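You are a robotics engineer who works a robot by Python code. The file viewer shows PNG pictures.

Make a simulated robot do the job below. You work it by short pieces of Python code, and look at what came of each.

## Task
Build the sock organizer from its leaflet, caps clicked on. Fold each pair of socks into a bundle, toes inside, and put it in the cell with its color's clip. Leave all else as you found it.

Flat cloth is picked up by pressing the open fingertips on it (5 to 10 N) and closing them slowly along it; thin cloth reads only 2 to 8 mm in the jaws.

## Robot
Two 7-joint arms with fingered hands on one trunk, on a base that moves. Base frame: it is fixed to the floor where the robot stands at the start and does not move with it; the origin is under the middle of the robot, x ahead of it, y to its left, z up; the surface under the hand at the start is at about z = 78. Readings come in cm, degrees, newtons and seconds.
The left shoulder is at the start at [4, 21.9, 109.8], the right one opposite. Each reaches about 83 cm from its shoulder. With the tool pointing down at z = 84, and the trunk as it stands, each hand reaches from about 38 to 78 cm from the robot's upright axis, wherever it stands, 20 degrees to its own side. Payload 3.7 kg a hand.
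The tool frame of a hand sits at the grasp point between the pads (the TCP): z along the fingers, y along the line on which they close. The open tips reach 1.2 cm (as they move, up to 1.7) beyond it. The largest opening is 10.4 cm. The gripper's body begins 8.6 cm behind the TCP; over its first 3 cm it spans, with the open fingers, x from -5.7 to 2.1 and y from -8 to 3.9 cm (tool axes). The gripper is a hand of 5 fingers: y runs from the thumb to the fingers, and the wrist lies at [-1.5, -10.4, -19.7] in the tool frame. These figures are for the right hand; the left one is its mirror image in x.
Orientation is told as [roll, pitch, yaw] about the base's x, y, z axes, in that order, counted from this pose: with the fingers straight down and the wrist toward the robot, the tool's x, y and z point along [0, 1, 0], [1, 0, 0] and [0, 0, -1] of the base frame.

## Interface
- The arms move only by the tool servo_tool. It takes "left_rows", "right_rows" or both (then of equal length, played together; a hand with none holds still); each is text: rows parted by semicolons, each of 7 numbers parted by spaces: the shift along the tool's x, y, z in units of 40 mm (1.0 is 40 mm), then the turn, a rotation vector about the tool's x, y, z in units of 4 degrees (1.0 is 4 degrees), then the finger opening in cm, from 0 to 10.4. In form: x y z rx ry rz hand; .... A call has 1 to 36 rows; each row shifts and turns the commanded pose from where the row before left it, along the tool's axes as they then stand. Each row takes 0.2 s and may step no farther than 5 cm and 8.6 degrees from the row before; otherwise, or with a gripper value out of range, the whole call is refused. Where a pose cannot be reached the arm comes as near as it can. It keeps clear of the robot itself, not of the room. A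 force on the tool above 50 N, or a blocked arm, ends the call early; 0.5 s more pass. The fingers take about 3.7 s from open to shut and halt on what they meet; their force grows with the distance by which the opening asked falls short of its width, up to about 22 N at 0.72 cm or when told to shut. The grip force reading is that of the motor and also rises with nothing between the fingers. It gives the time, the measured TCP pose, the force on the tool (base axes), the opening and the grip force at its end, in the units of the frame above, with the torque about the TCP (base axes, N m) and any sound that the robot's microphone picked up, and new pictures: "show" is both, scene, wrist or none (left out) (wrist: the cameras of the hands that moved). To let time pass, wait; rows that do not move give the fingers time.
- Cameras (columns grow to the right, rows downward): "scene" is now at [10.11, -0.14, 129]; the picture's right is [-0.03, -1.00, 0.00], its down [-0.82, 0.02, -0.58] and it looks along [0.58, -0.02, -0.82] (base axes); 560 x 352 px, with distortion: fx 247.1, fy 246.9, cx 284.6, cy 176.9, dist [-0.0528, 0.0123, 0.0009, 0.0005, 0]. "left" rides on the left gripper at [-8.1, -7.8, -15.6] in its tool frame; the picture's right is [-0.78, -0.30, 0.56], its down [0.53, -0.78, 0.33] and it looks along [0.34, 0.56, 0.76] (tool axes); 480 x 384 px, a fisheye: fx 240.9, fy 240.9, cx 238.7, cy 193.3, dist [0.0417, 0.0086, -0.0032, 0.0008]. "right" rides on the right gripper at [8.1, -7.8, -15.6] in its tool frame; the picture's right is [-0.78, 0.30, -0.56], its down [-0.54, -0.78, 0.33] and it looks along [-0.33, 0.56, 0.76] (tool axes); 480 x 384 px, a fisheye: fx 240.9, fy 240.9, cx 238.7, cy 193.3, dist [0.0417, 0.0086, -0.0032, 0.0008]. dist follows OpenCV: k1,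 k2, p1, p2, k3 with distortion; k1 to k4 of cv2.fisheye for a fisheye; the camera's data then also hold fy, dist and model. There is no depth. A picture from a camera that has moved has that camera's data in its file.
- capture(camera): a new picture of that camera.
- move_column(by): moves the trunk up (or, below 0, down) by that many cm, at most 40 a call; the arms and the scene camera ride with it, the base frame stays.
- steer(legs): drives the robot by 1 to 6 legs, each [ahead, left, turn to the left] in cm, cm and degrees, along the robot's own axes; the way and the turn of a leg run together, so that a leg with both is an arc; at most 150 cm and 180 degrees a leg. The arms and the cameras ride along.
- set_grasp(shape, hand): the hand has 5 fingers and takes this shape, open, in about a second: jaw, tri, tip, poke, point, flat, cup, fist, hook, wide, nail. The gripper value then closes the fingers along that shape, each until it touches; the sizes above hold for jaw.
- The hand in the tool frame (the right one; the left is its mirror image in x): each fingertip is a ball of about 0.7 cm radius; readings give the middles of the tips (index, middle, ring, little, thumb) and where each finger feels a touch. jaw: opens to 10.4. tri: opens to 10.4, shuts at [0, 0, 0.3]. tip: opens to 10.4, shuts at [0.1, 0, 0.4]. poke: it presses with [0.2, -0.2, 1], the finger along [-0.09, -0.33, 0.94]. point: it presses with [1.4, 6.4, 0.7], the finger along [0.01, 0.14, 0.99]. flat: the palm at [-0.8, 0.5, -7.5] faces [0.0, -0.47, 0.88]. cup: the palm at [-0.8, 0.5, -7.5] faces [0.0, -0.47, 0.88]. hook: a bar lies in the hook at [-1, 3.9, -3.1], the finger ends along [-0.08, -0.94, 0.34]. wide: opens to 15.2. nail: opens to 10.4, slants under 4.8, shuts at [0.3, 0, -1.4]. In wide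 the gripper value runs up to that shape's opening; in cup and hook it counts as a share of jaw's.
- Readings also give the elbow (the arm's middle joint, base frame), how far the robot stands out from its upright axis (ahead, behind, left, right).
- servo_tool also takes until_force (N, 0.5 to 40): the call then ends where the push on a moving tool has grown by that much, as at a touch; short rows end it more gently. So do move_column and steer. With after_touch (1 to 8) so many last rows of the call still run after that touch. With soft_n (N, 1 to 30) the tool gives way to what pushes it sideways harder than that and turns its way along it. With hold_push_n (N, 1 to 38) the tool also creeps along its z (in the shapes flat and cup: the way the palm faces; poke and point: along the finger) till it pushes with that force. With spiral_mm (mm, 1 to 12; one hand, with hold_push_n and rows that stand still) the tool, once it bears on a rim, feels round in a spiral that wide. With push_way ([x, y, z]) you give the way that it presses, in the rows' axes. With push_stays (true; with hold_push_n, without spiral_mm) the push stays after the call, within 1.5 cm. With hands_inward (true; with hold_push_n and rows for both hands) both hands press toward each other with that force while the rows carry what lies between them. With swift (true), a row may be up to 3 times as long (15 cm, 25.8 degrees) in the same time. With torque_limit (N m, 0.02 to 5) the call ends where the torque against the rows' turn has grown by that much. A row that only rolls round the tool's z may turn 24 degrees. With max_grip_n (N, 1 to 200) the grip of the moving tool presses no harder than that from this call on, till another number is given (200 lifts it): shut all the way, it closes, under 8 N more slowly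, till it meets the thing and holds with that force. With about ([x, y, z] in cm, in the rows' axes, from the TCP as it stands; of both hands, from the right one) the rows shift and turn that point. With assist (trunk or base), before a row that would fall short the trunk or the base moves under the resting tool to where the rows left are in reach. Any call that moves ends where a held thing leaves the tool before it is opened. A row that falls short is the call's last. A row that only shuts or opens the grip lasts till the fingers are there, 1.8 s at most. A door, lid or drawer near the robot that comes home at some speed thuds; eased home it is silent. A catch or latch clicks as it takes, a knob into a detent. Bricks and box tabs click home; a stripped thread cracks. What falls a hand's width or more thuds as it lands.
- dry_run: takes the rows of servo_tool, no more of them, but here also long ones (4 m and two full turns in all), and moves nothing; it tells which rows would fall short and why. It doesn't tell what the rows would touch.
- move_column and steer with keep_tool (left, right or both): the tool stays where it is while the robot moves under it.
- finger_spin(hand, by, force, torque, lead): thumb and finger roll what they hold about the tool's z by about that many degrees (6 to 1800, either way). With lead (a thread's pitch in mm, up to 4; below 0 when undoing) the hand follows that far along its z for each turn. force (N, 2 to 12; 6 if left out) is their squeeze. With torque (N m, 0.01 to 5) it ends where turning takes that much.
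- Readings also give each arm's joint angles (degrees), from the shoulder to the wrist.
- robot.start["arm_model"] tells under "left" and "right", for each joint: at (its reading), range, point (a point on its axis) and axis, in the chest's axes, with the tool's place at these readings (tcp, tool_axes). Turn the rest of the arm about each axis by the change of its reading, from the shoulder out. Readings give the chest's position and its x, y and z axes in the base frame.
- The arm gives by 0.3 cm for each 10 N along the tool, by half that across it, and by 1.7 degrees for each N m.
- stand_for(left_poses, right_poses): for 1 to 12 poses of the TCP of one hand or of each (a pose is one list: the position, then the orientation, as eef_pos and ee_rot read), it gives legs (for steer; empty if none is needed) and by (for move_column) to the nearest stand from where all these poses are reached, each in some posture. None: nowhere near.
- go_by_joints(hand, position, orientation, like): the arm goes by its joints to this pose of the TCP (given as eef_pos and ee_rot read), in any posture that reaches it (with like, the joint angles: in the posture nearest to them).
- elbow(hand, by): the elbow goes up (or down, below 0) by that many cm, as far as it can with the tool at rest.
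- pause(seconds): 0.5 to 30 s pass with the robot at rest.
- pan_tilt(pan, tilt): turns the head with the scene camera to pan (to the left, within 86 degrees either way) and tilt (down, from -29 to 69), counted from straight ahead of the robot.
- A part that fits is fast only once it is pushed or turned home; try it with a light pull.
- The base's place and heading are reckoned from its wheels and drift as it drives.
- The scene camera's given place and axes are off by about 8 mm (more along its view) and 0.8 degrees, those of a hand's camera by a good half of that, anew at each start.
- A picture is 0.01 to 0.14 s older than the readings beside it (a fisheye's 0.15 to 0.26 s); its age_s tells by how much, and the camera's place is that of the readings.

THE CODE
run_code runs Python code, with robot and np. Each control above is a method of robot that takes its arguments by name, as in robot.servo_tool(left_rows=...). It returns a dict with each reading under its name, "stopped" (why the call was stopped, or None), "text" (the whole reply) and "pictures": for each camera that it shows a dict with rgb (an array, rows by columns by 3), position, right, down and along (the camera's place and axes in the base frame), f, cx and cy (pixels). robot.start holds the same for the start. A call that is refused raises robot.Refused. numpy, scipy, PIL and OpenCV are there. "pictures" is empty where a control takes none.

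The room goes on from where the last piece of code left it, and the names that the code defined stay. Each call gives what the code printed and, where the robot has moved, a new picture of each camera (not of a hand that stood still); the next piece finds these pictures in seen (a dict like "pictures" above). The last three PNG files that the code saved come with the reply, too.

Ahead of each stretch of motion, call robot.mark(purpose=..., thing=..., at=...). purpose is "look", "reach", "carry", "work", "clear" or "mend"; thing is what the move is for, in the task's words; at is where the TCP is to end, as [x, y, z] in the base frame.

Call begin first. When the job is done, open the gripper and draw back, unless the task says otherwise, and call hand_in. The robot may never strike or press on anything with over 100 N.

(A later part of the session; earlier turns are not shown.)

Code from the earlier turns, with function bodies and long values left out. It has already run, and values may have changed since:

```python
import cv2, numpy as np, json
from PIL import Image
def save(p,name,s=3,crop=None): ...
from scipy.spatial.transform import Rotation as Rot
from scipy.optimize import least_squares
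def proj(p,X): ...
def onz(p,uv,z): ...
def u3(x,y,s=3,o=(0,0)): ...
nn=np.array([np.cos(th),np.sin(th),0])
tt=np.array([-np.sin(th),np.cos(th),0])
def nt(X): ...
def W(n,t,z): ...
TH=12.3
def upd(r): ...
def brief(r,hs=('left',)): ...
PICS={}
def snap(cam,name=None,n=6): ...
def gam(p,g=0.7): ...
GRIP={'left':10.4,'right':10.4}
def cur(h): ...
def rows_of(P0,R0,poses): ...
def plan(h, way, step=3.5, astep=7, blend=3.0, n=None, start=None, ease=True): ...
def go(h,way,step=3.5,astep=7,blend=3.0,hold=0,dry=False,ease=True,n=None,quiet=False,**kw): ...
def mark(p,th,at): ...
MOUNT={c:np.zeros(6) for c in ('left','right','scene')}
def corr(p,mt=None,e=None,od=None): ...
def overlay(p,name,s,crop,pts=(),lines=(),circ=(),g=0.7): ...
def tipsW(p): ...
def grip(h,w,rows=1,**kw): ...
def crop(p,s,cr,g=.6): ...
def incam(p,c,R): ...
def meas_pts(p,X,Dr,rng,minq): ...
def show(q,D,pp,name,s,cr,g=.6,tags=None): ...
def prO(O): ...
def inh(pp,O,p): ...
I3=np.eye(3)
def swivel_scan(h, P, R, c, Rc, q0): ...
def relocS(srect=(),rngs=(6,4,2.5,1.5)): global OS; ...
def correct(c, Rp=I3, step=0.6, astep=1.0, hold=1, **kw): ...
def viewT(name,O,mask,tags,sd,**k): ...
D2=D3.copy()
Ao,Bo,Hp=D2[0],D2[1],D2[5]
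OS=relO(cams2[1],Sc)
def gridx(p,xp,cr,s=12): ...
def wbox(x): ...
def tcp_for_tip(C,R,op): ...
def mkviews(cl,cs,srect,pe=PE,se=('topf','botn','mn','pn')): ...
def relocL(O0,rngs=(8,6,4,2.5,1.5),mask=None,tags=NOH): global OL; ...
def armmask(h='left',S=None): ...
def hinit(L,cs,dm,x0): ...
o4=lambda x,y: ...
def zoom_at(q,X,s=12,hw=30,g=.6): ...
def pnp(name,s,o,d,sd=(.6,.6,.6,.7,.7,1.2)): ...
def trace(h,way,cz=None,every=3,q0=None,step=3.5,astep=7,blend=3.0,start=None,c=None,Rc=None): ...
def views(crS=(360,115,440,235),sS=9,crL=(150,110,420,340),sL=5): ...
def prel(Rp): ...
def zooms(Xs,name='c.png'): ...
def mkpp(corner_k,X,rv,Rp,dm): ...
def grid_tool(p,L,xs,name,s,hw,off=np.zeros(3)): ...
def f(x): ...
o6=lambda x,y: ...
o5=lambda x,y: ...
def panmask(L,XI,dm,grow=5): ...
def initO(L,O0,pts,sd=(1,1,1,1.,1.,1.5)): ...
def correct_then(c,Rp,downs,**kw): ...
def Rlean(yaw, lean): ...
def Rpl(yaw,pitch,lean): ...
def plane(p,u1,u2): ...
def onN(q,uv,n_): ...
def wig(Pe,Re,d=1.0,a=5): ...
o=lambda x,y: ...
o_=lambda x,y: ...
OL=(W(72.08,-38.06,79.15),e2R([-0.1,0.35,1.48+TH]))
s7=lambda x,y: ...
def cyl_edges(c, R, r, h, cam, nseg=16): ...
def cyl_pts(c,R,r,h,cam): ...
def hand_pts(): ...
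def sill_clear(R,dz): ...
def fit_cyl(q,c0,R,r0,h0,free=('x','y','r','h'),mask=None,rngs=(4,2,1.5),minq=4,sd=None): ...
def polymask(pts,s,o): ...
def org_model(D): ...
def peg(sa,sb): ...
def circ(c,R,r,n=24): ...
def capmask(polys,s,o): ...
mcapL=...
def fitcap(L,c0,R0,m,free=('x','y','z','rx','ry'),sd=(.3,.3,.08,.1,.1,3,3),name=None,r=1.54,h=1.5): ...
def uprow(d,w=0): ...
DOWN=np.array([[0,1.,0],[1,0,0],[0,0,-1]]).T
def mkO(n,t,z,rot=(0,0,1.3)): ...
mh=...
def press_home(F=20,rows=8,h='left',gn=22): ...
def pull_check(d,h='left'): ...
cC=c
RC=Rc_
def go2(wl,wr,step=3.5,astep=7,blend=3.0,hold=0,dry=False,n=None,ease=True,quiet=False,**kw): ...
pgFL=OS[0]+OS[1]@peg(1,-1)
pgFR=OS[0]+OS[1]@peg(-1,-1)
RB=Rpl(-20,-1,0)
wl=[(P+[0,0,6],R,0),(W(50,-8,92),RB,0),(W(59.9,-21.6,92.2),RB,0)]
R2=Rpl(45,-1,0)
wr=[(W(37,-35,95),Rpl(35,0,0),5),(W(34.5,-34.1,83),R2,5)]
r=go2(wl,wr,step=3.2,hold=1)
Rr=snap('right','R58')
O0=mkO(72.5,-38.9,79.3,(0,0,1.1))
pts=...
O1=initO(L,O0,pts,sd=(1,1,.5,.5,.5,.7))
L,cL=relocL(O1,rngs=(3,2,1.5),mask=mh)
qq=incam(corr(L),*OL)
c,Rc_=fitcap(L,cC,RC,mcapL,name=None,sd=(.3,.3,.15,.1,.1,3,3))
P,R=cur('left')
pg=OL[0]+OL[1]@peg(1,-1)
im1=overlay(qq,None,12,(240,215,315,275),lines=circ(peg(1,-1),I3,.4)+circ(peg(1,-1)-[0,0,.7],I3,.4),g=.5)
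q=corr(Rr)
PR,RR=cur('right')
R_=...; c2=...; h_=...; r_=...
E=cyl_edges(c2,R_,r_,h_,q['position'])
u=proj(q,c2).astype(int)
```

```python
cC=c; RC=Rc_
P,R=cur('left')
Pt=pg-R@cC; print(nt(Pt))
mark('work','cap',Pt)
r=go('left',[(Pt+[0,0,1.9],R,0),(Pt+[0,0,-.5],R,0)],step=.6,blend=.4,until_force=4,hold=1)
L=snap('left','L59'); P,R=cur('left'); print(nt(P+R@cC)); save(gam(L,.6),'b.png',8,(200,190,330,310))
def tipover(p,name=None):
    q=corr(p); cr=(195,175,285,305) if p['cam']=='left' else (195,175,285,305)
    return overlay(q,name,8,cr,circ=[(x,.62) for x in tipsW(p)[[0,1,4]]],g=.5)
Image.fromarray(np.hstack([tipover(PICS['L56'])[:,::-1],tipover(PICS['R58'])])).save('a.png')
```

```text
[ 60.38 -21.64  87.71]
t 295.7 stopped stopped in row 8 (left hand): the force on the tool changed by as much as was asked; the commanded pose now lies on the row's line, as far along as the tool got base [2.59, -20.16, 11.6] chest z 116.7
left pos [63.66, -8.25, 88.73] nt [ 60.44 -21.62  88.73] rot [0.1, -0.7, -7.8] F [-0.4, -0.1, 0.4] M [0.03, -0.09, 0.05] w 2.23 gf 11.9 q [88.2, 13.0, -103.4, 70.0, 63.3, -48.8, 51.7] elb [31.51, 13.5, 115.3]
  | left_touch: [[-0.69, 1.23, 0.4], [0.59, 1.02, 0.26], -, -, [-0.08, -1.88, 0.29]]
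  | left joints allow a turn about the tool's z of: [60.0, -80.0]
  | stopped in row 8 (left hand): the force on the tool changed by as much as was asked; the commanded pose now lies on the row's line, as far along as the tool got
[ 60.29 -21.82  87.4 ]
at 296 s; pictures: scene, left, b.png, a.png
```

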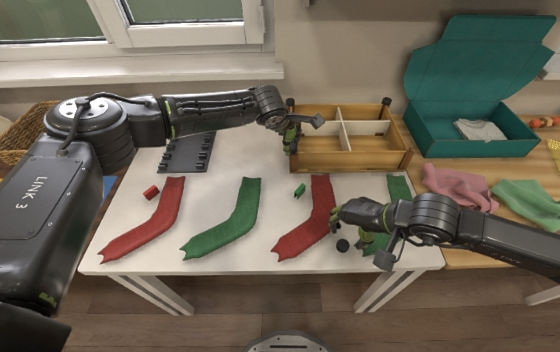

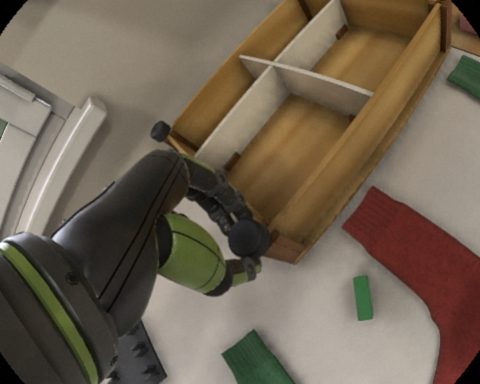

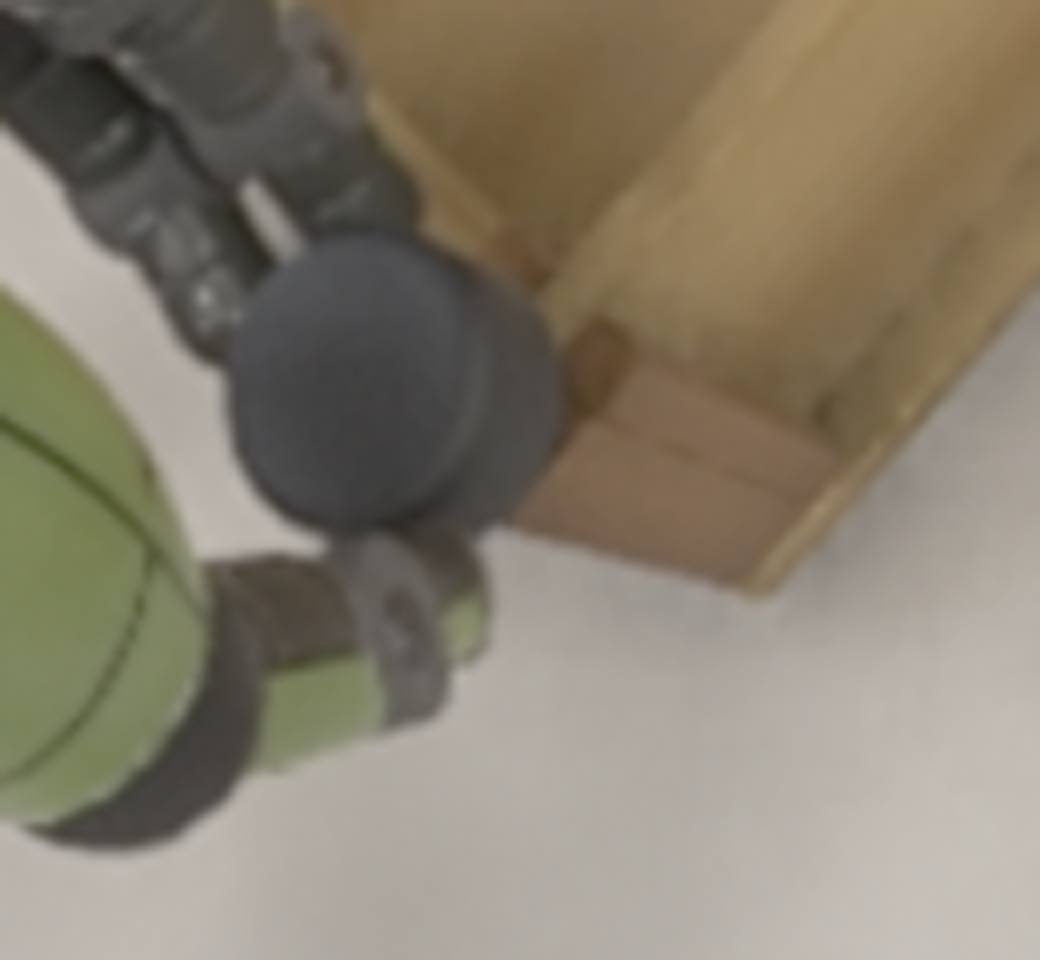

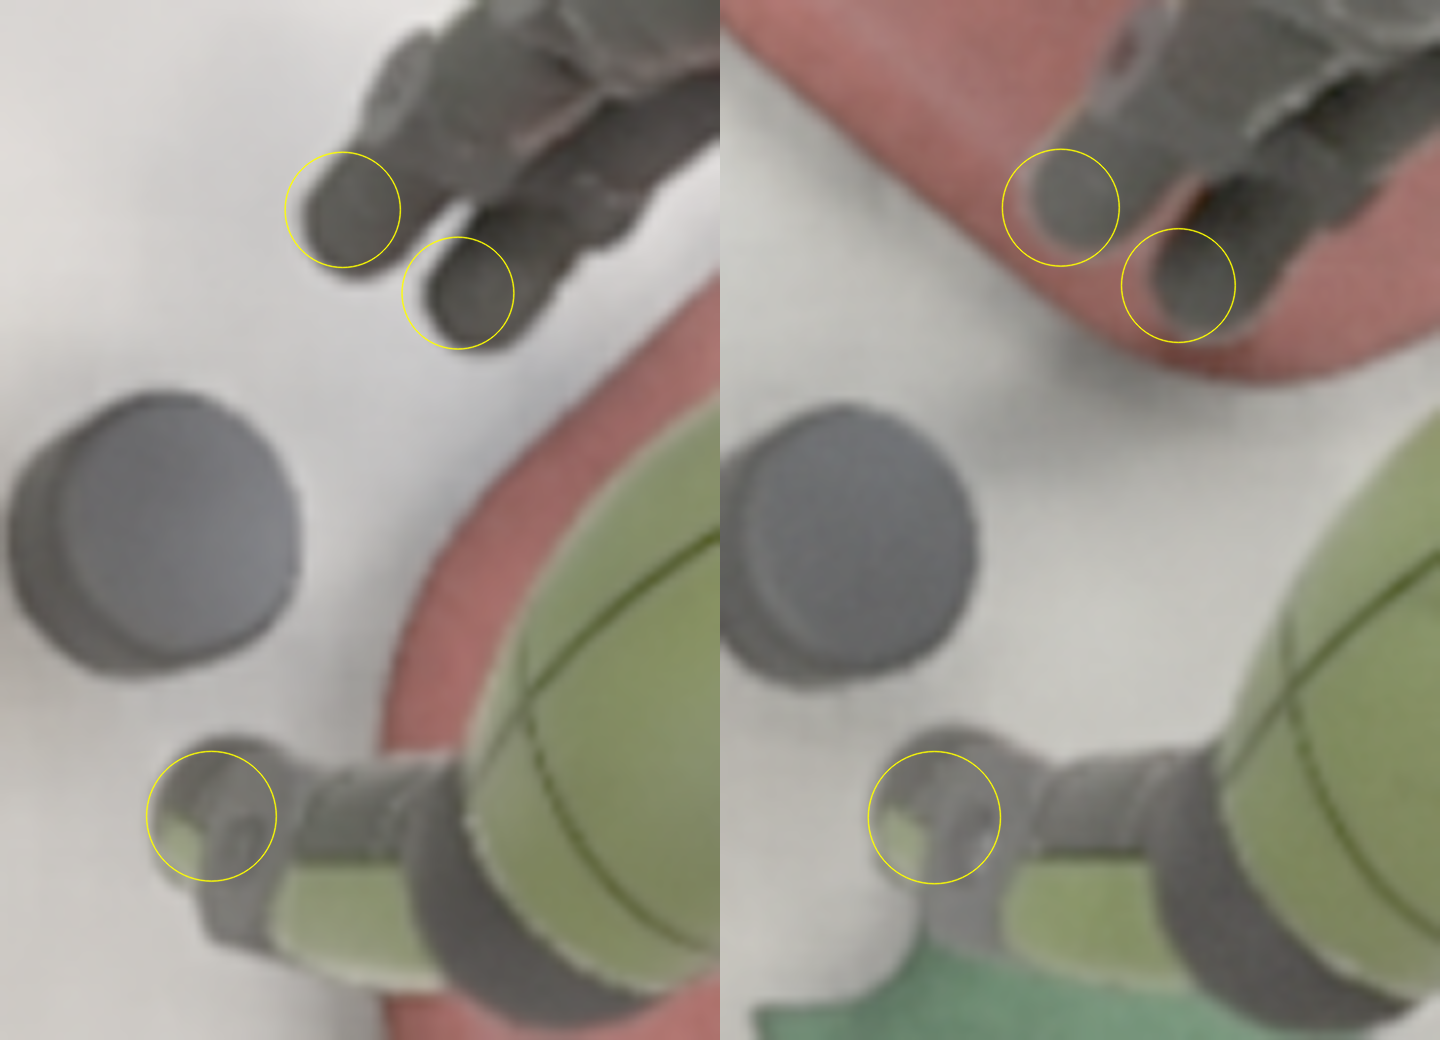

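```python
L,cL=relocL(OL,rngs=(3,2,1.5),mask=mh)
c,Rc_=fitcap(L,cC,RC,mcapL,name=None,sd=(.3,.3,.15,.1,.1,3,3))
P,R=cur('left'); pgt=OL[0]+OL[1]@(peg(1,-1)-[0,0,.7])
cb=P+R@c; cam=corr(L)['position']
print('pegtop',nt(pgt),'cap',nt(cb),'cam',nt(cam))
for dz in (-.3,0,.2,.4,.7):
    k=(cb[2]+dz-cam[2])/(pgt[2]-cam[2]); print(dz,nt(cam+(pgt-cam)*k)-nt(cb))
qq=incam(corr(L),*OL); im=show(qq,D2,None,'b.png',8,(200,170,330,290))
```

```text
v0o n155 rms0.25
view shifts [[-0.17, -0.05, -0.09, -0.14, 0.02, -0.03]]
org [ 73.2  -39.24  79.14] [ 1.12 -0.9   0.73]
cyl n 23 rms 0.30 cap [-0.19 -0.13  1.23] tilt vs world [1.6 4.4]
pegtop [ 60.15 -22.03  87.15] cap [ 60.27 -21.76  87.49] cam [ 50.36 -26.54 104.3 ]
-0.3 [-0.15 -0.28 -0.3 ]
0 [-0.32 -0.36  0.  ]
0.2 [-0.44 -0.41  0.2 ]
0.4 [-0.55 -0.46  0.4 ]
0.7 [-0.72 -0.54  0.7 ]
at 296 s; pictures: b.png
```

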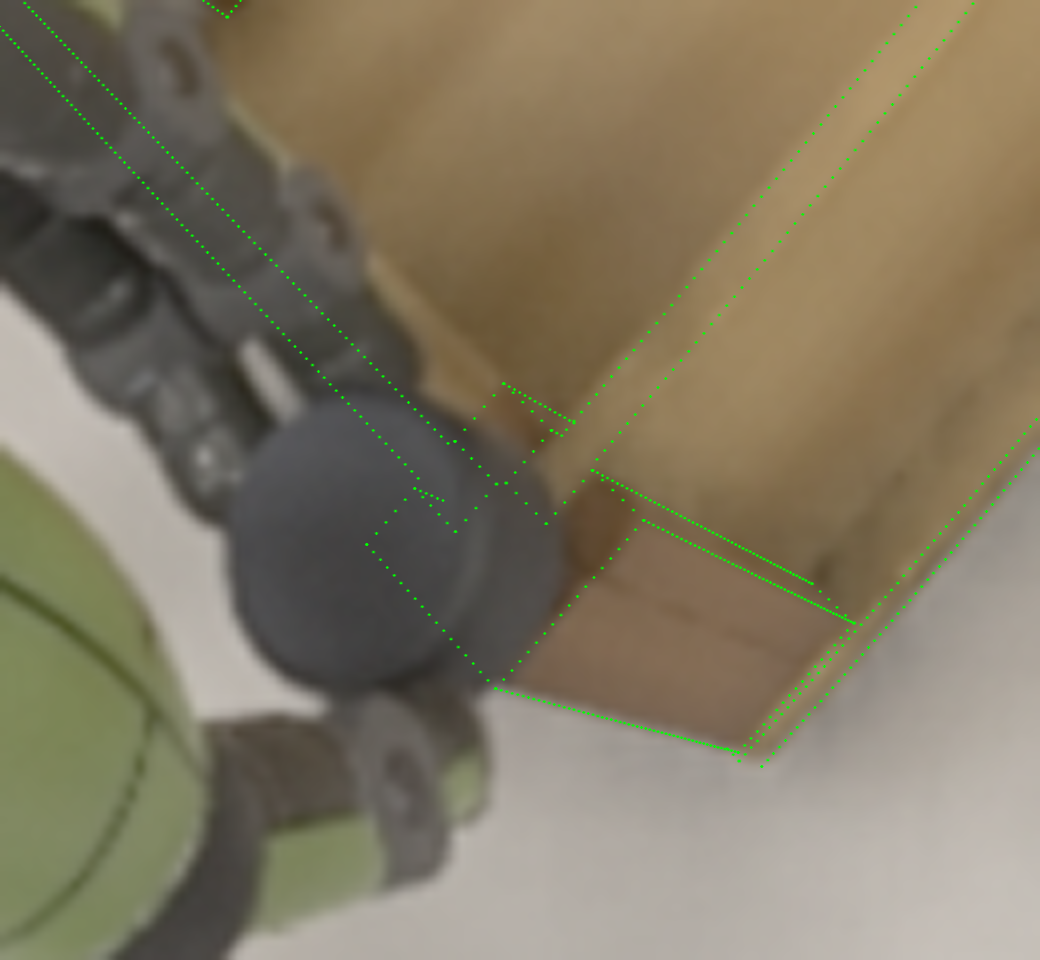

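```python
P,R=cur('left')
P1=P-.26*nn-.29*tt+np.array([0,0,.05])
mark('work','cap',P1-[0,0,1])
r=go('left',[(P1,R,0),(P1-[0,0,1.6],R,0)],step=.3,blend=.05,until_force=4.5,hold=1,ease=False)
L=snap('left','L60'); P,R=cur('left'); print(nt(P+R@cC)); save(gam(L,.6),'b.png',8,(200,190,330,310))
```

```text
t 297.6 stopped stopped in row 7 (left hand): the force on the tool changed by as much as was asked; the commanded pose now lies on the row's line, as far along as the tool got base [2.59, -20.16, 11.6] chest z 116.7
left pos [63.51, -8.62, 88.06] nt [ 60.22 -21.95  88.06] rot [0.2, -0.8, -7.8] F [0.2, 0.2, 1.5] M [0.0, -0.05, 0.01] w 2.16 gf 13.7 q [87.3, 12.6, -103.4, 70.0, 62.0, -48.7, 52.7] elb [31.6, 13.29, 114.81]
  | left_touch: [[-0.68, 1.21, 0.39], [0.63, 1.01, 0.27], -, -, [-0.11, -1.76, 0.28]]
  | left joints allow a turn about the tool's z of: [70.0, -80.0]
  | stopped in row 7 (left hand): the force on the tool changed by as much as was asked; the commanded pose now lies on the row's line, as far along as the tool got
[ 60.06 -22.15  86.73]
at 298 s; pictures: scene, left, b.png
```

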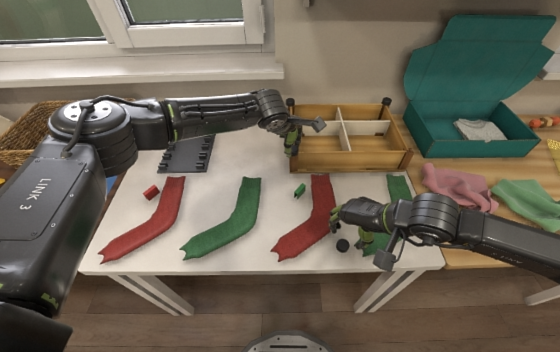

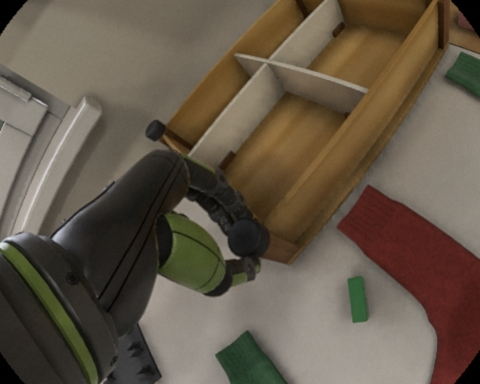

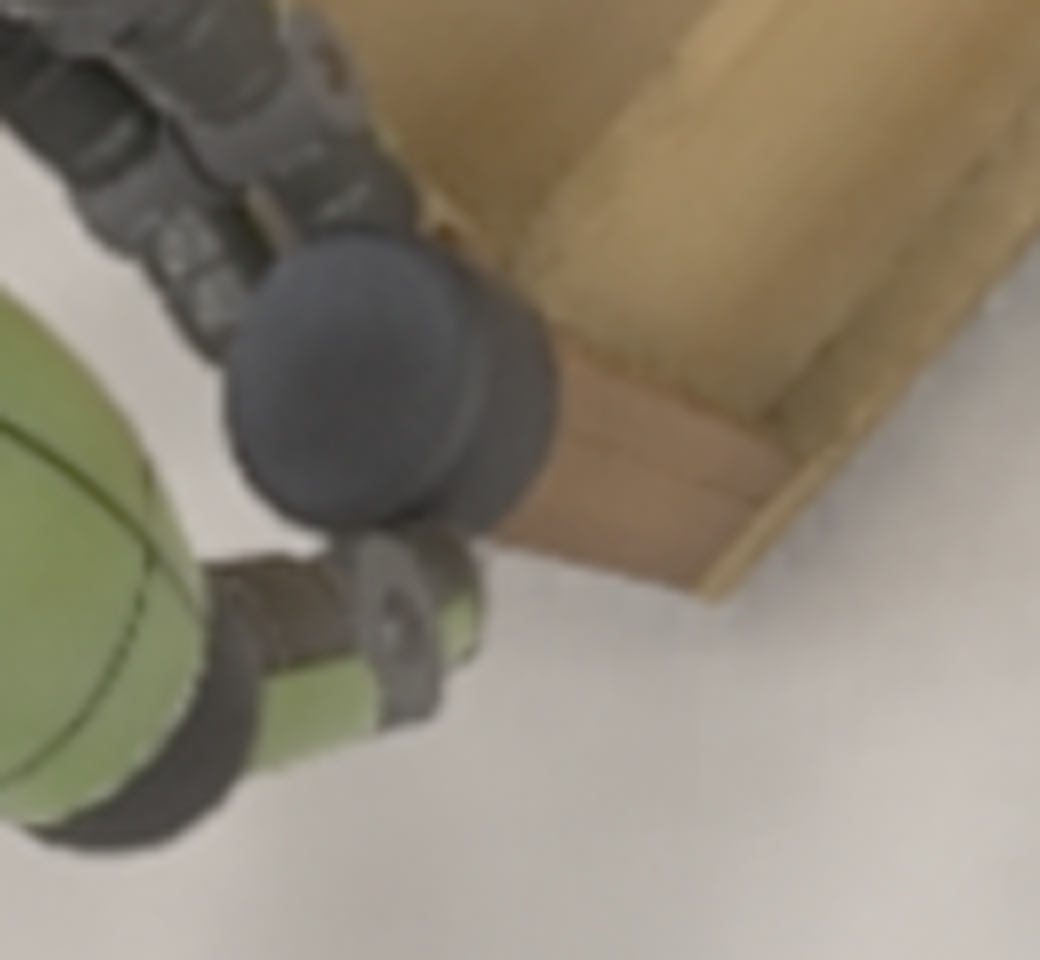

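```python
P,R=cur('left'); mark('work','cap',P-[0,0,.3])
r=press_home()
if 'snap' in r['text']:
    r=pull_check(1.55)
```

```text
t 299.3 stopped None base [2.58, -20.16, 11.6] chest z 116.72
left pos [63.52, -8.7, 87.65] nt [ 60.21 -22.03  87.65] rot [-0.1, -1.6, -7.9] F [-2.2, 1.6, 19.1] M [-0.03, -0.14, 0.01] w 2.16 gf 21.5 q [86.3, 12.5, -103.2, 69.4, 60.7, -47.7, 53.0] elb [31.6, 13.3, 114.29]
  | left_mean force: [-1.36, 1.3, 14.48]
  | left_touch: [[-0.69, 1.48, 0.47], [0.59, 0.96, 0.41], -, -, [0.04, -1.74, 0.13]]
  | right_mean force: [-0.12, 0.16, -0.01]
  | left joints allow a turn about the tool's z of: [60.0, -80.0]
  | heard: snap
t 301.0 stopped None base [2.59, -20.16, 11.6] chest z 116.71
left pos [63.48, -8.63, 87.88] nt [ 60.18 -21.96  87.88] rot [0.1, -0.7, -7.9] F [-0.3, -0.4, -1.6] M [0.01, -0.12, 0.04] w 2.02 gf 15.0 q [86.7, 12.8, -102.7, 70.0, 61.5, -49.0, 52.4] elb [31.51, 13.4, 114.49]
  | left_mean force: [-0.7, -0.62, -1.31]
  | left_touch: [[-0.76, 1.27, 0.43], [0.5, 1.01, 0.37], -, -, [0.02, -1.62, 0.18]]
  | right_mean force: [-0.11, 0.15, 0.04]
  | left joints allow a turn about the tool's z of: [60.0, -80.0]
at 301 s; pictures: scene
```

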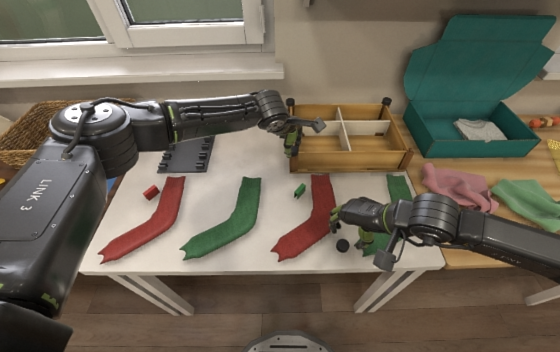

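```python
ims=[crop(PICS['R58'],14,(260,115,310,160),.6),crop(PICS['L55'],14,(390,78,440,123),.6),crop(PICS['L60'],14,(335,277,385,322),.6),crop(PICS['S55'],14,(127,170,177,215),.6)]
Image.fromarray(np.vstack([np.hstack(ims[:2]),np.hstack(ims[2:])])).save('a.png')
Image.fromarray(np.hstack([crop(PICS['S55'],14,(275,170,325,215),.6),crop(PICS['L56'],14,(310,0,360,45),.6)])).save('b.png')
```

```text
at 301 s; pictures: a.png, b.png
```

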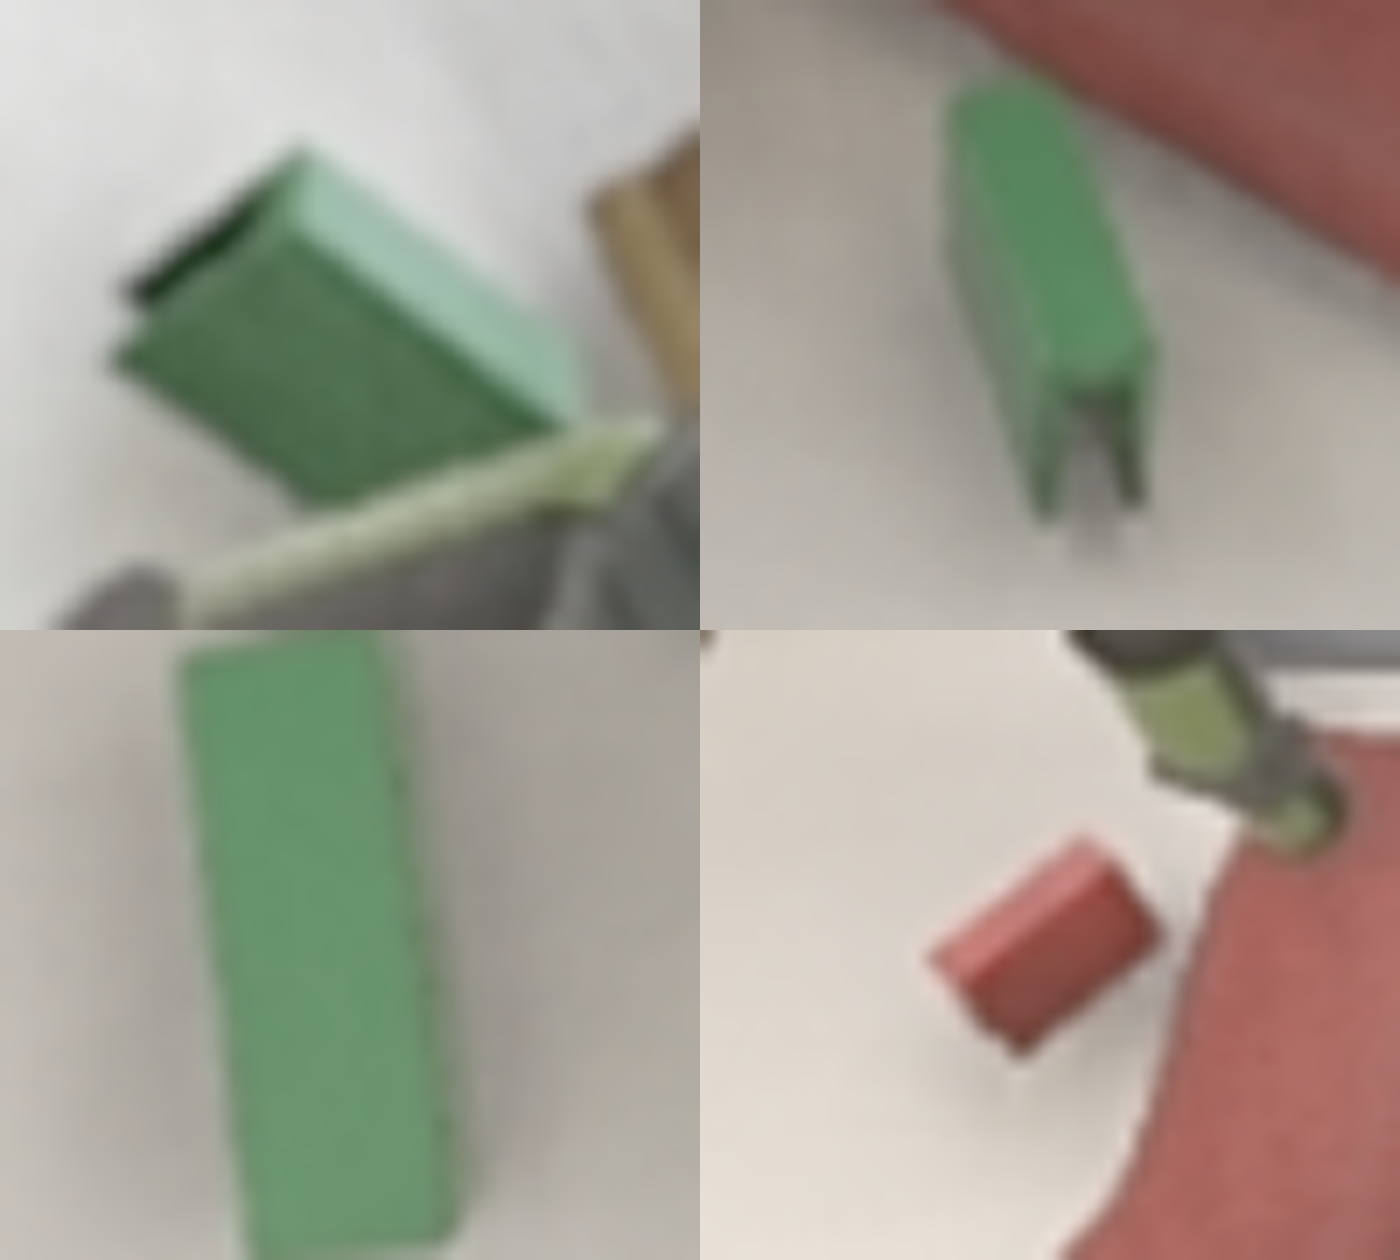

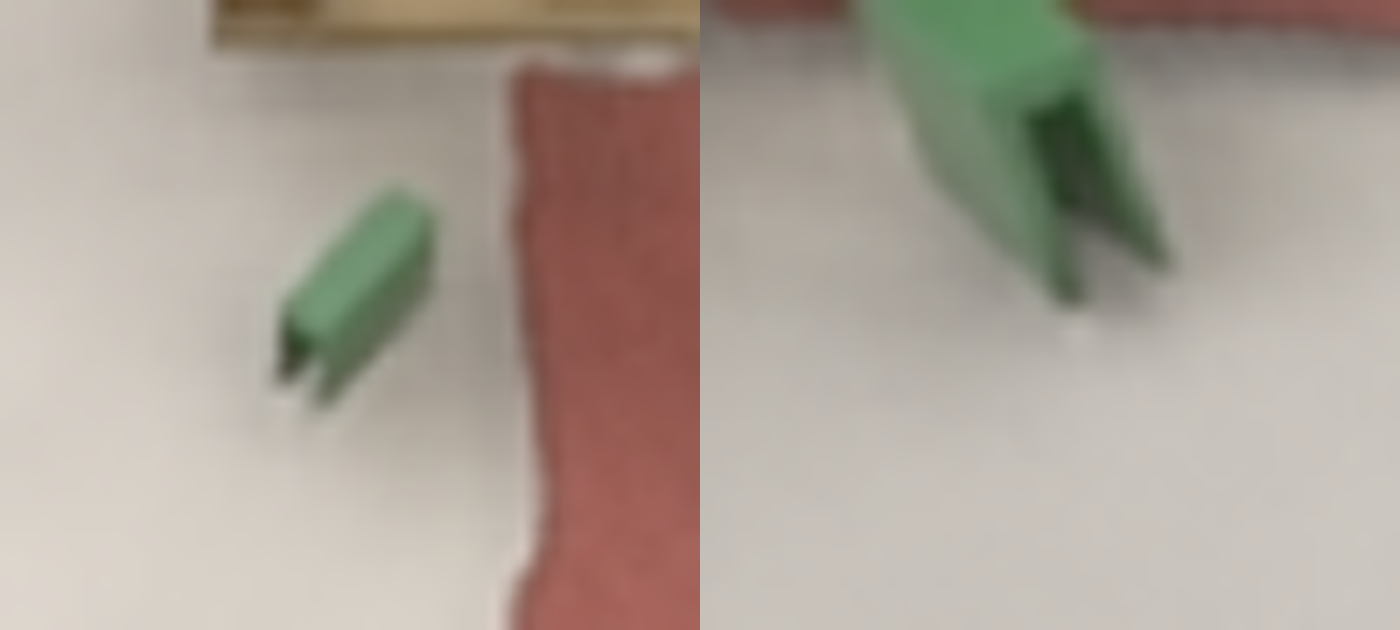

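```python
def clip_edges(c,R,dm,cam):
    l,w,h=dm; sg=[]; cp=R.T@(cam-c)
    fv={('x',1):cp[0]>l/2,('x',-1):cp[0]<-l/2,('y',1):cp[1]>w/2,('y',-1):cp[1]<-w/2,('z',-1):cp[2]<-h,('z',1):cp[2]>0}
    for s in (1,-1):
        sg.append(([-l/2,s*w/2,-h],[l/2,s*w/2,-h],fv['y',s]+0+fv['z',-1]))
        sg.append(([-l/2,s*w/2,0],[l/2,s*w/2,0],fv['y',s]+0+fv['z',1]))
        sg.append(([s*l/2,-w/2,-h],[s*l/2,w/2,-h],fv['x',s]+0+fv['z',-1]))
        for s2 in (1,-1): sg.append(([s*l/2,s2*w/2,-h],[s*l/2,s2*w/2,0],fv['x',s]+0+fv['y',s2]))
    return [(c+R@np.array(a),c+R@np.array(b),k) for a,b,k in sg]
def fit_clip(qs,c0,R0,dm0,sd,masks=None,rngs=(4,2,1.5),minq=3):
    # params: x,y,z (clip axes), rx,ry,rz, l,w,h ; sd=0 fixes
    sd=np.array(sd,float); idx=np.where(sd>0)[0]; x=np.zeros(9)
    def un(x): return c0+R0@x[:3],R0@Rot.from_rotvec(np.radians(x[3:6])).as_matrix(),np.array(dm0)+x[6:]
    def pts(x,q,keep):
        E=clip_edges(*un(x),q['position']); X=[];T=[]
        for (a,b,k),n in zip(E,keep):
            if n: X.append(np.linspace(a,b,n+2)[1:-1]); T.append(np.tile((b-a)/np.linalg.norm(b-a),(n,1)))
        return np.concatenate(X),np.concatenate(T)
    for rng in rngs:
        M=[]
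        for i,q in enumerate(qs):
            keep=[int(np.linalg.norm(proj(q,a)-proj(q,b))/2.5) if k==1 else 0 for a,b,k in clip_edges(*un(x),q['position'])]
            X,T=pts(x,q,keep); ok,u,nr,g=meas_pts(q,X,T,rng,minq)
            if masks and masks[i] is not None:
                uv=np.round(proj(q,X)).astype(int); ok&=~masks[i][np.clip(uv[:,1],0,383),np.clip(uv[:,0],0,479)]
            M.append((q,keep,ok,u,nr))
        def res(y):
            xx=np.zeros(9); xx[idx]=y
            return np.r_[np.concatenate([((proj(q,pts(xx,q,keep)[0])-u)*nr).sum(1)[ok]/.3 for q,keep,ok,u,nr in M]),y/sd[idx]]
        s=least_squares(res,x[idx],loss='cauchy',f_scale=1.5); x[idx]=s.x
    n=sum(m[2].sum() for m in M); print('clip n',n,'rms %.2f'%(.3*np.sqrt(np.median(s.fun[:n]**2))*1.48),end=' ')
    return un(x)
def clipR(ang): return Rot.from_euler('z',TH+ang-90,degrees=True).as_matrix()@DOWN
def clip_ang(R): return np.degrees(np.arctan2(R[:,0]@tt,R[:,0]@nn))
def clip_show(q,c,R,dm,s=12,half=36,g=.6):
    u=proj(q,c-R[:,2]*dm[2]/2).astype(int); u=np.clip(u,half,[q['rgb'].shape[1]-half,q['rgb'].shape[0]-half])
    return overlay(q,None,s,(u[0]-half,u[1]-half,u[0]+half,u[1]+half),lines=[(a,b,(0,255,255) if k==1 else (255,255,0)) for a,b,k in clip_edges(c,R,dm,q['position']) if k>0],g=g)
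qS=corr(PICS['S55'])
X=onz(qS,u3(345,265,14,(275,170)),80.3); print(nt(X))
X[2]=77.45
cg,Rg,dg=fit_clip([qS],X,clipR(-33),(4,1.3,2.8),(.5,.5,0,0,0,10,.3,.2,.4),rngs=(2,1.5)); print(nt(cg),clip_ang(Rg),dg)
X=onz(qS,u3(1025-700,905-630,14,(127,170)),80.3); print(nt(X)); X[2]=77.45
cr_,Rr_,dr_=fit_clip([qS],X,clipR(-33),(4,1.3,2.8),(.5,.5,0,0,0,10,.3,.2,.4),rngs=(2,1.5)); print(nt(cr_),clip_ang(Rr_),dr_)
q=corr(PICS['L60']); X=onz(q,u3(320,940-630,14,(335,277)),81.1); X[2]=78.3; print(nt(X))
c3,R3_,d3=fit_clip([q,corr(PICS['L58'])],X,clipR(-33),(4,1.3,2.8),(.5,.5,0,0,0,10,.3,.2,0),rngs=(4,2,1.5)); print(nt(c3),clip_ang(R3_),d3)
Image.fromarray(np.hstack([clip_show(qS,cg,Rg,dg,14,16),clip_show(qS,cr_,Rr_,dr_,14,16),clip_show(q,c3,R3_,d3,7,32)])).save('a.png')
```

```text
[ 50.92 -23.7   80.3 ]
clip n 13 rms 0.05 [ 51.12 -24.02  77.45] -37.177363119235224 [3.88 1.26 2.88]
[50.87 19.66 80.3 ]
clip n 15 rms 0.03 [50.85 19.72 77.45] -34.708447148098045 [3.92 1.29 2.79]
[ 51.37 -23.97  78.3 ]
clip n 67 rms 0.47 [ 51.43 -23.79  78.3 ] -37.504170847227506 [4.01 1.08 2.8 ]
at 301 s; pictures: a.png
```

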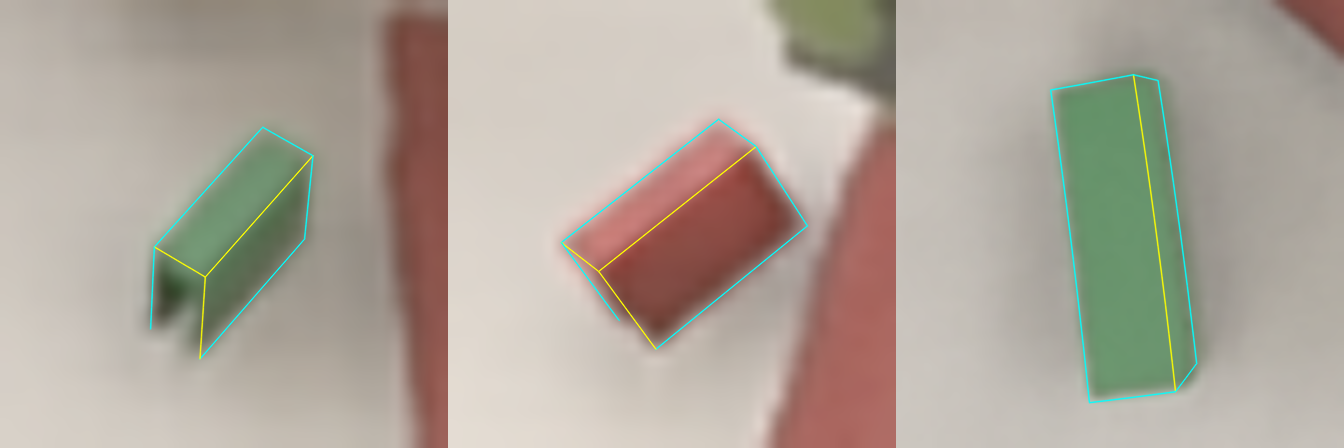

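```python
Rk=Rpl(55.3,0,0)
mark('clear','cap',W(59,-19,93))
r=grip('left',4.4,max_grip_n=14)
P,R=cur('left')
way=[(P+[0,0,4.5],R,4.4),(W(55,0,93),Rpl(15,0,0),4),(W(51,19,89),Rk,3.6),(W(51.1,20.0,84.6),Rk,3.6)]
trace('left',way,every=4)
mark('reach','red clip',way[-1][0])
r=go('left',way,step=3.5,blend=2.5,hold=1)
L=snap('left','L61'); save(gam(L,.6),'a.png',2)
```

```text
t 302.3 stopped None base [2.58, -20.16, 11.6] chest z 116.71
left pos [63.46, -8.62, 87.96] nt [ 60.17 -21.94  87.96] rot [0.1, -0.5, -7.9] F [-0.5, 0.1, -0.2] M [0.0, -0.06, 0.01] w 4.54 gf 0.1 q [86.8, 12.7, -102.6, 69.9, 61.9, -49.1, 52.0] elb [31.61, 13.3, 114.6]
  | left_mean force: [-0.18, -0.19, -0.63]
  | right_mean force: [-0.1, 0.15, 0.07]
  | left joints allow a turn about the tool's z of: [60.0, -80.0]
  tips [[-0.93, 2.91, 0.36], [0.91, 2.9, 0.4], [2.4, -0.63, -5.66], [3.65, -0.83, -6.24], [0.07, -3.08, 0.29]]
0 [ 60. -22.  89.] [  88   13 -102   70   63  -50   51] err 0.00 mg 36
4 [ 58. -12.  93.] [  93   27 -103   88   58  -61   68] err 0.02 mg 44
8 [55.  1. 93.] [  95   44 -104  100   54  -70   83] err 0.01 mg 43
12 [52. 14. 90.] [  93   56 -106  100   51  -78   98] err 0.00 mg 37
16 [51. 20. 85.] [  87   58 -109   94   48  -74  105] err 0.00 mg 38
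t 307.0 stopped None base [2.59, -20.16, 11.6] chest z 116.62
left pos [45.56, 30.39, 84.55] nt [50.99 19.99 84.55] rot [-0.3, -0.1, 67.6] F [-0.2, -0.8, 0.1] M [0.12, -0.01, 0.03] w 3.64 gf 0.1 q [86.8, 58.5, -108.5, 94.7, 47.8, -74.9, 105.6] elb [14.41, 31.21, 115.0]
  | left joints allow a turn about the tool's z of: [60.0, -110.0]
at 307 s; pictures: scene, left, a.png
```

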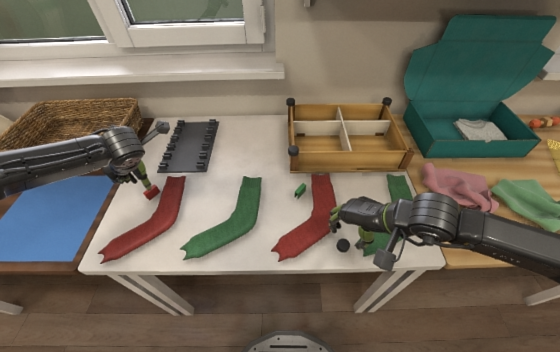

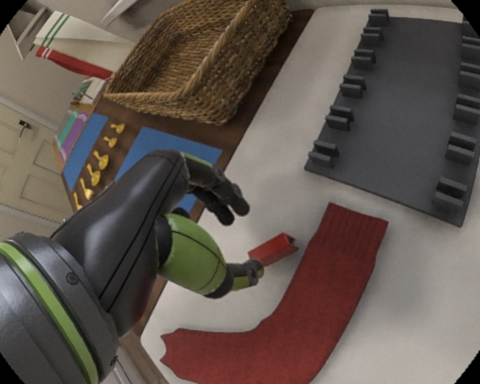

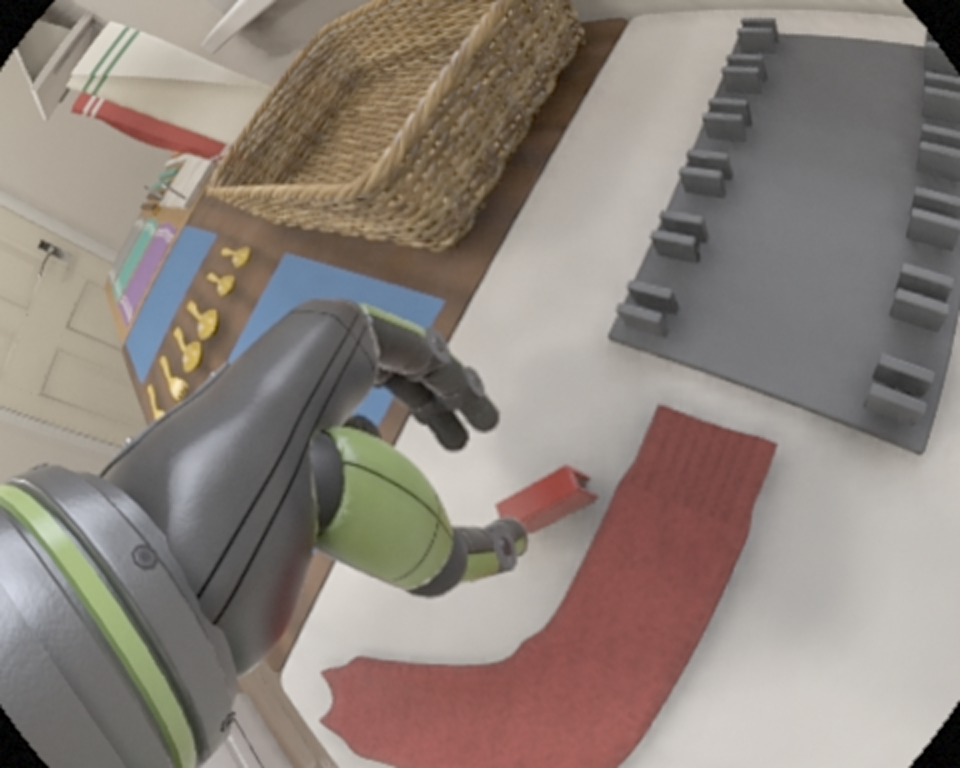

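```python
MOUNT['right']=MOUNT['right']+np.array([-.05,.12,0,0,0,0])
Rr=snap('right','R61'); q=corr(Rr); PR,RR=cur('right')
for z in (77.5,78.0):
    X=onz(q,(209,243),z+.75); X[2]=z
    c2,R_,r_,h_=fit_cyl(q,X,DOWN,1.55,1.48,free=('x','y','r','h'))
    print(z,nt(c2),r_,h_,RR.T@(c2+[0,0,.8]-PR))
Pt=c2+[0,0,1.25]
tp=[Pt+RR@np.array(v) for v in ([.86,2.85,.4],[-.8,2.85,.4],[0,-2.95,.3],[.45,-3.2,1.2])]
overlay(q,'a.png',8,(170,190,280,330),pts=[np.r_[x[:2],78.2] for x in tp],lines=sum([circ(np.r_[x[:2],78.3],DOWN,.75) for x in tp[:3]],[]),g=.6)
```

```text
cyl n 42 rms 0.06 77.5 [ 34.59 -33.96  77.5 ] 1.5945452112204401 1.4370920389851782 [0.   0.07 4.85]
cyl n 42 rms 0.06 78.0 [ 34.31 -33.96  78.  ] 1.5560458020918282 1.4035602257964872 [ 0.19 -0.12  4.35]
at 307 s; pictures: a.png
```

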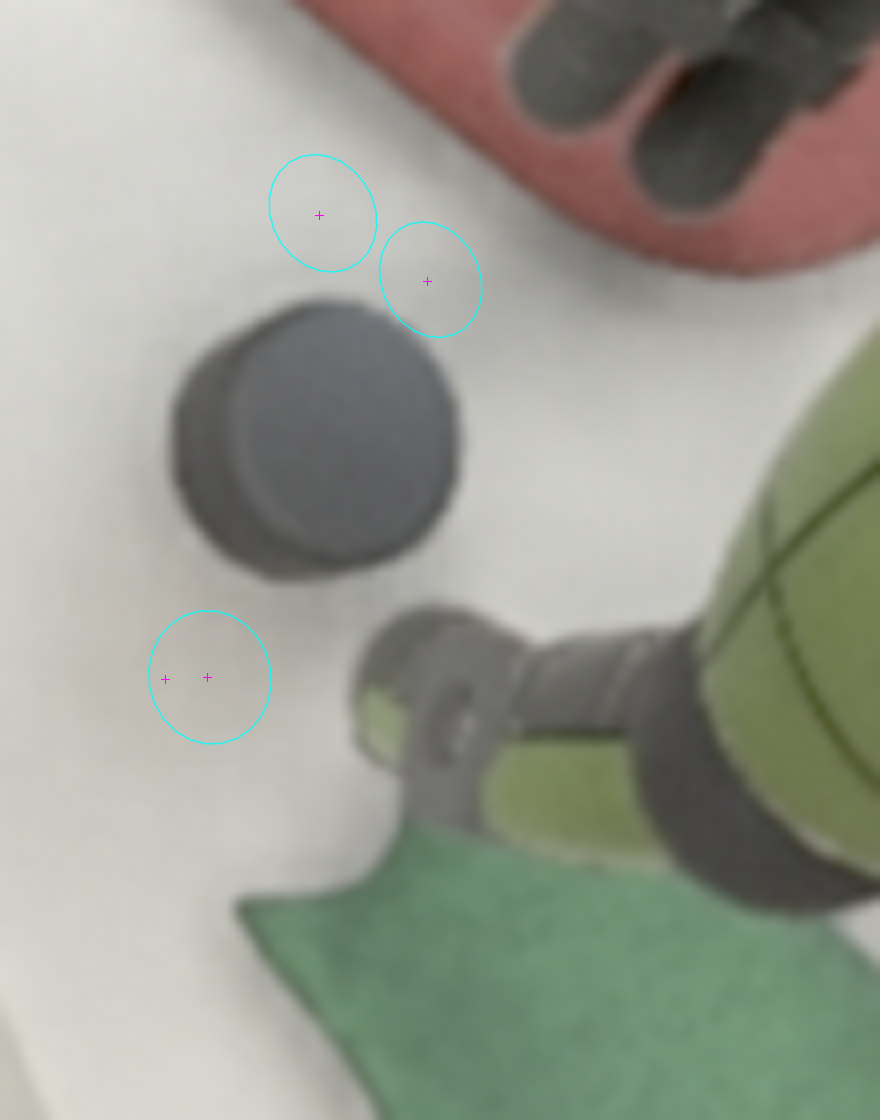

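```python
capW=W(34.35,-33.96,77.95)
Pt=capW+[0,0,.9]-R2@np.array([0.03,.0,.35])
mark('reach','cap',Pt)
r=go('right',[(np.r_[Pt[:2],81],R2,4.7),(Pt-[0,0,1.0],R2,4.7)],step=.8,blend=.5,until_force=2.5)
P,R=cur('right')
if r['stopped'] and abs(P[2]-79.2)<.7:
    r=grip('right',0,rows=2,max_grip_n=14)
Rr=snap('right','R62'); P,R=cur('right')
c0=R.T@(np.r_[capW[:2],P[2]-1.25]-P); RC=R.T@DOWN; print(c0)
mcapR=mcapL[:,::-1]
c,Rc_=fitcap(Rr,c0,RC,mcapR,name='a.png',sd=(.3,.3,.15,.1,.1,3,3))
```

```text
t 309.6 stopped stopped in row 9 (right hand): the force on the tool changed by as much as was asked; the commanded pose now lies on the row's line, as far along as the tool got base [2.59, -20.16, 11.6] chest z 116.61
right pos [40.82, -25.92, 78.9] nt [ 34.36 -34.02  78.9 ] rot [0.0, -0.8, 57.3] F [0.1, 0.1, 0.7] M [-0.06, 0.02, 0.02] w 4.72 gf 0.0 q [38.3, 57.6, -70.3, 125.4, -141.2, 49.4, -154.7] elb [27.69, -63.7, 102.51]
  | right_touch: [-, -, -, -, [0.42, -3.58, 1.16]]
  | right joints allow a turn about the tool's z of: [30.0, -10.0]
  | stopped in row 9 (right hand): the force on the tool changed by as much as was asked; the commanded pose now lies on the row's line, as far along as the tool got
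t 312.1 stopped None base [2.59, -20.16, 11.6] chest z 116.62
right pos [40.79, -25.9, 78.89] nt [ 34.34 -33.99  78.89] rot [0.0, -1.0, 57.3] F [-0.1, 0.7, 1.5] M [-0.07, 0.02, 0.0] w 2.3 gf 14.1 q [38.2, 57.6, -70.3, 125.5, -141.4, 49.1, -154.6] elb [27.69, -63.7, 102.51]
  | left_mean force: [-0.22, -0.2, 0.01]
  | right_mean force: [-0.03, 0.22, 0.39]
  | right_touch: [[0.68, 1.34, 0.43], [-0.62, 1.42, 0.41], -, -, [-0.05, -1.78, 0.43]]
  | right joints allow a turn about the tool's z of: [30.0, -10.0]
  tips [[0.92, 1.79, 0.34], [-0.91, 1.79, 0.38], [-2.48, -0.54, -6.39], [-3.67, -0.79, -7.03], [-0.09, -2.05, 0.27]]
[0.01 0.01 1.25]
cyl n 21 rms 0.15 cap [-0.05 -0.09  0.93] tilt vs world [2.  0.3]
at 312 s; pictures: scene, right, a.png
```

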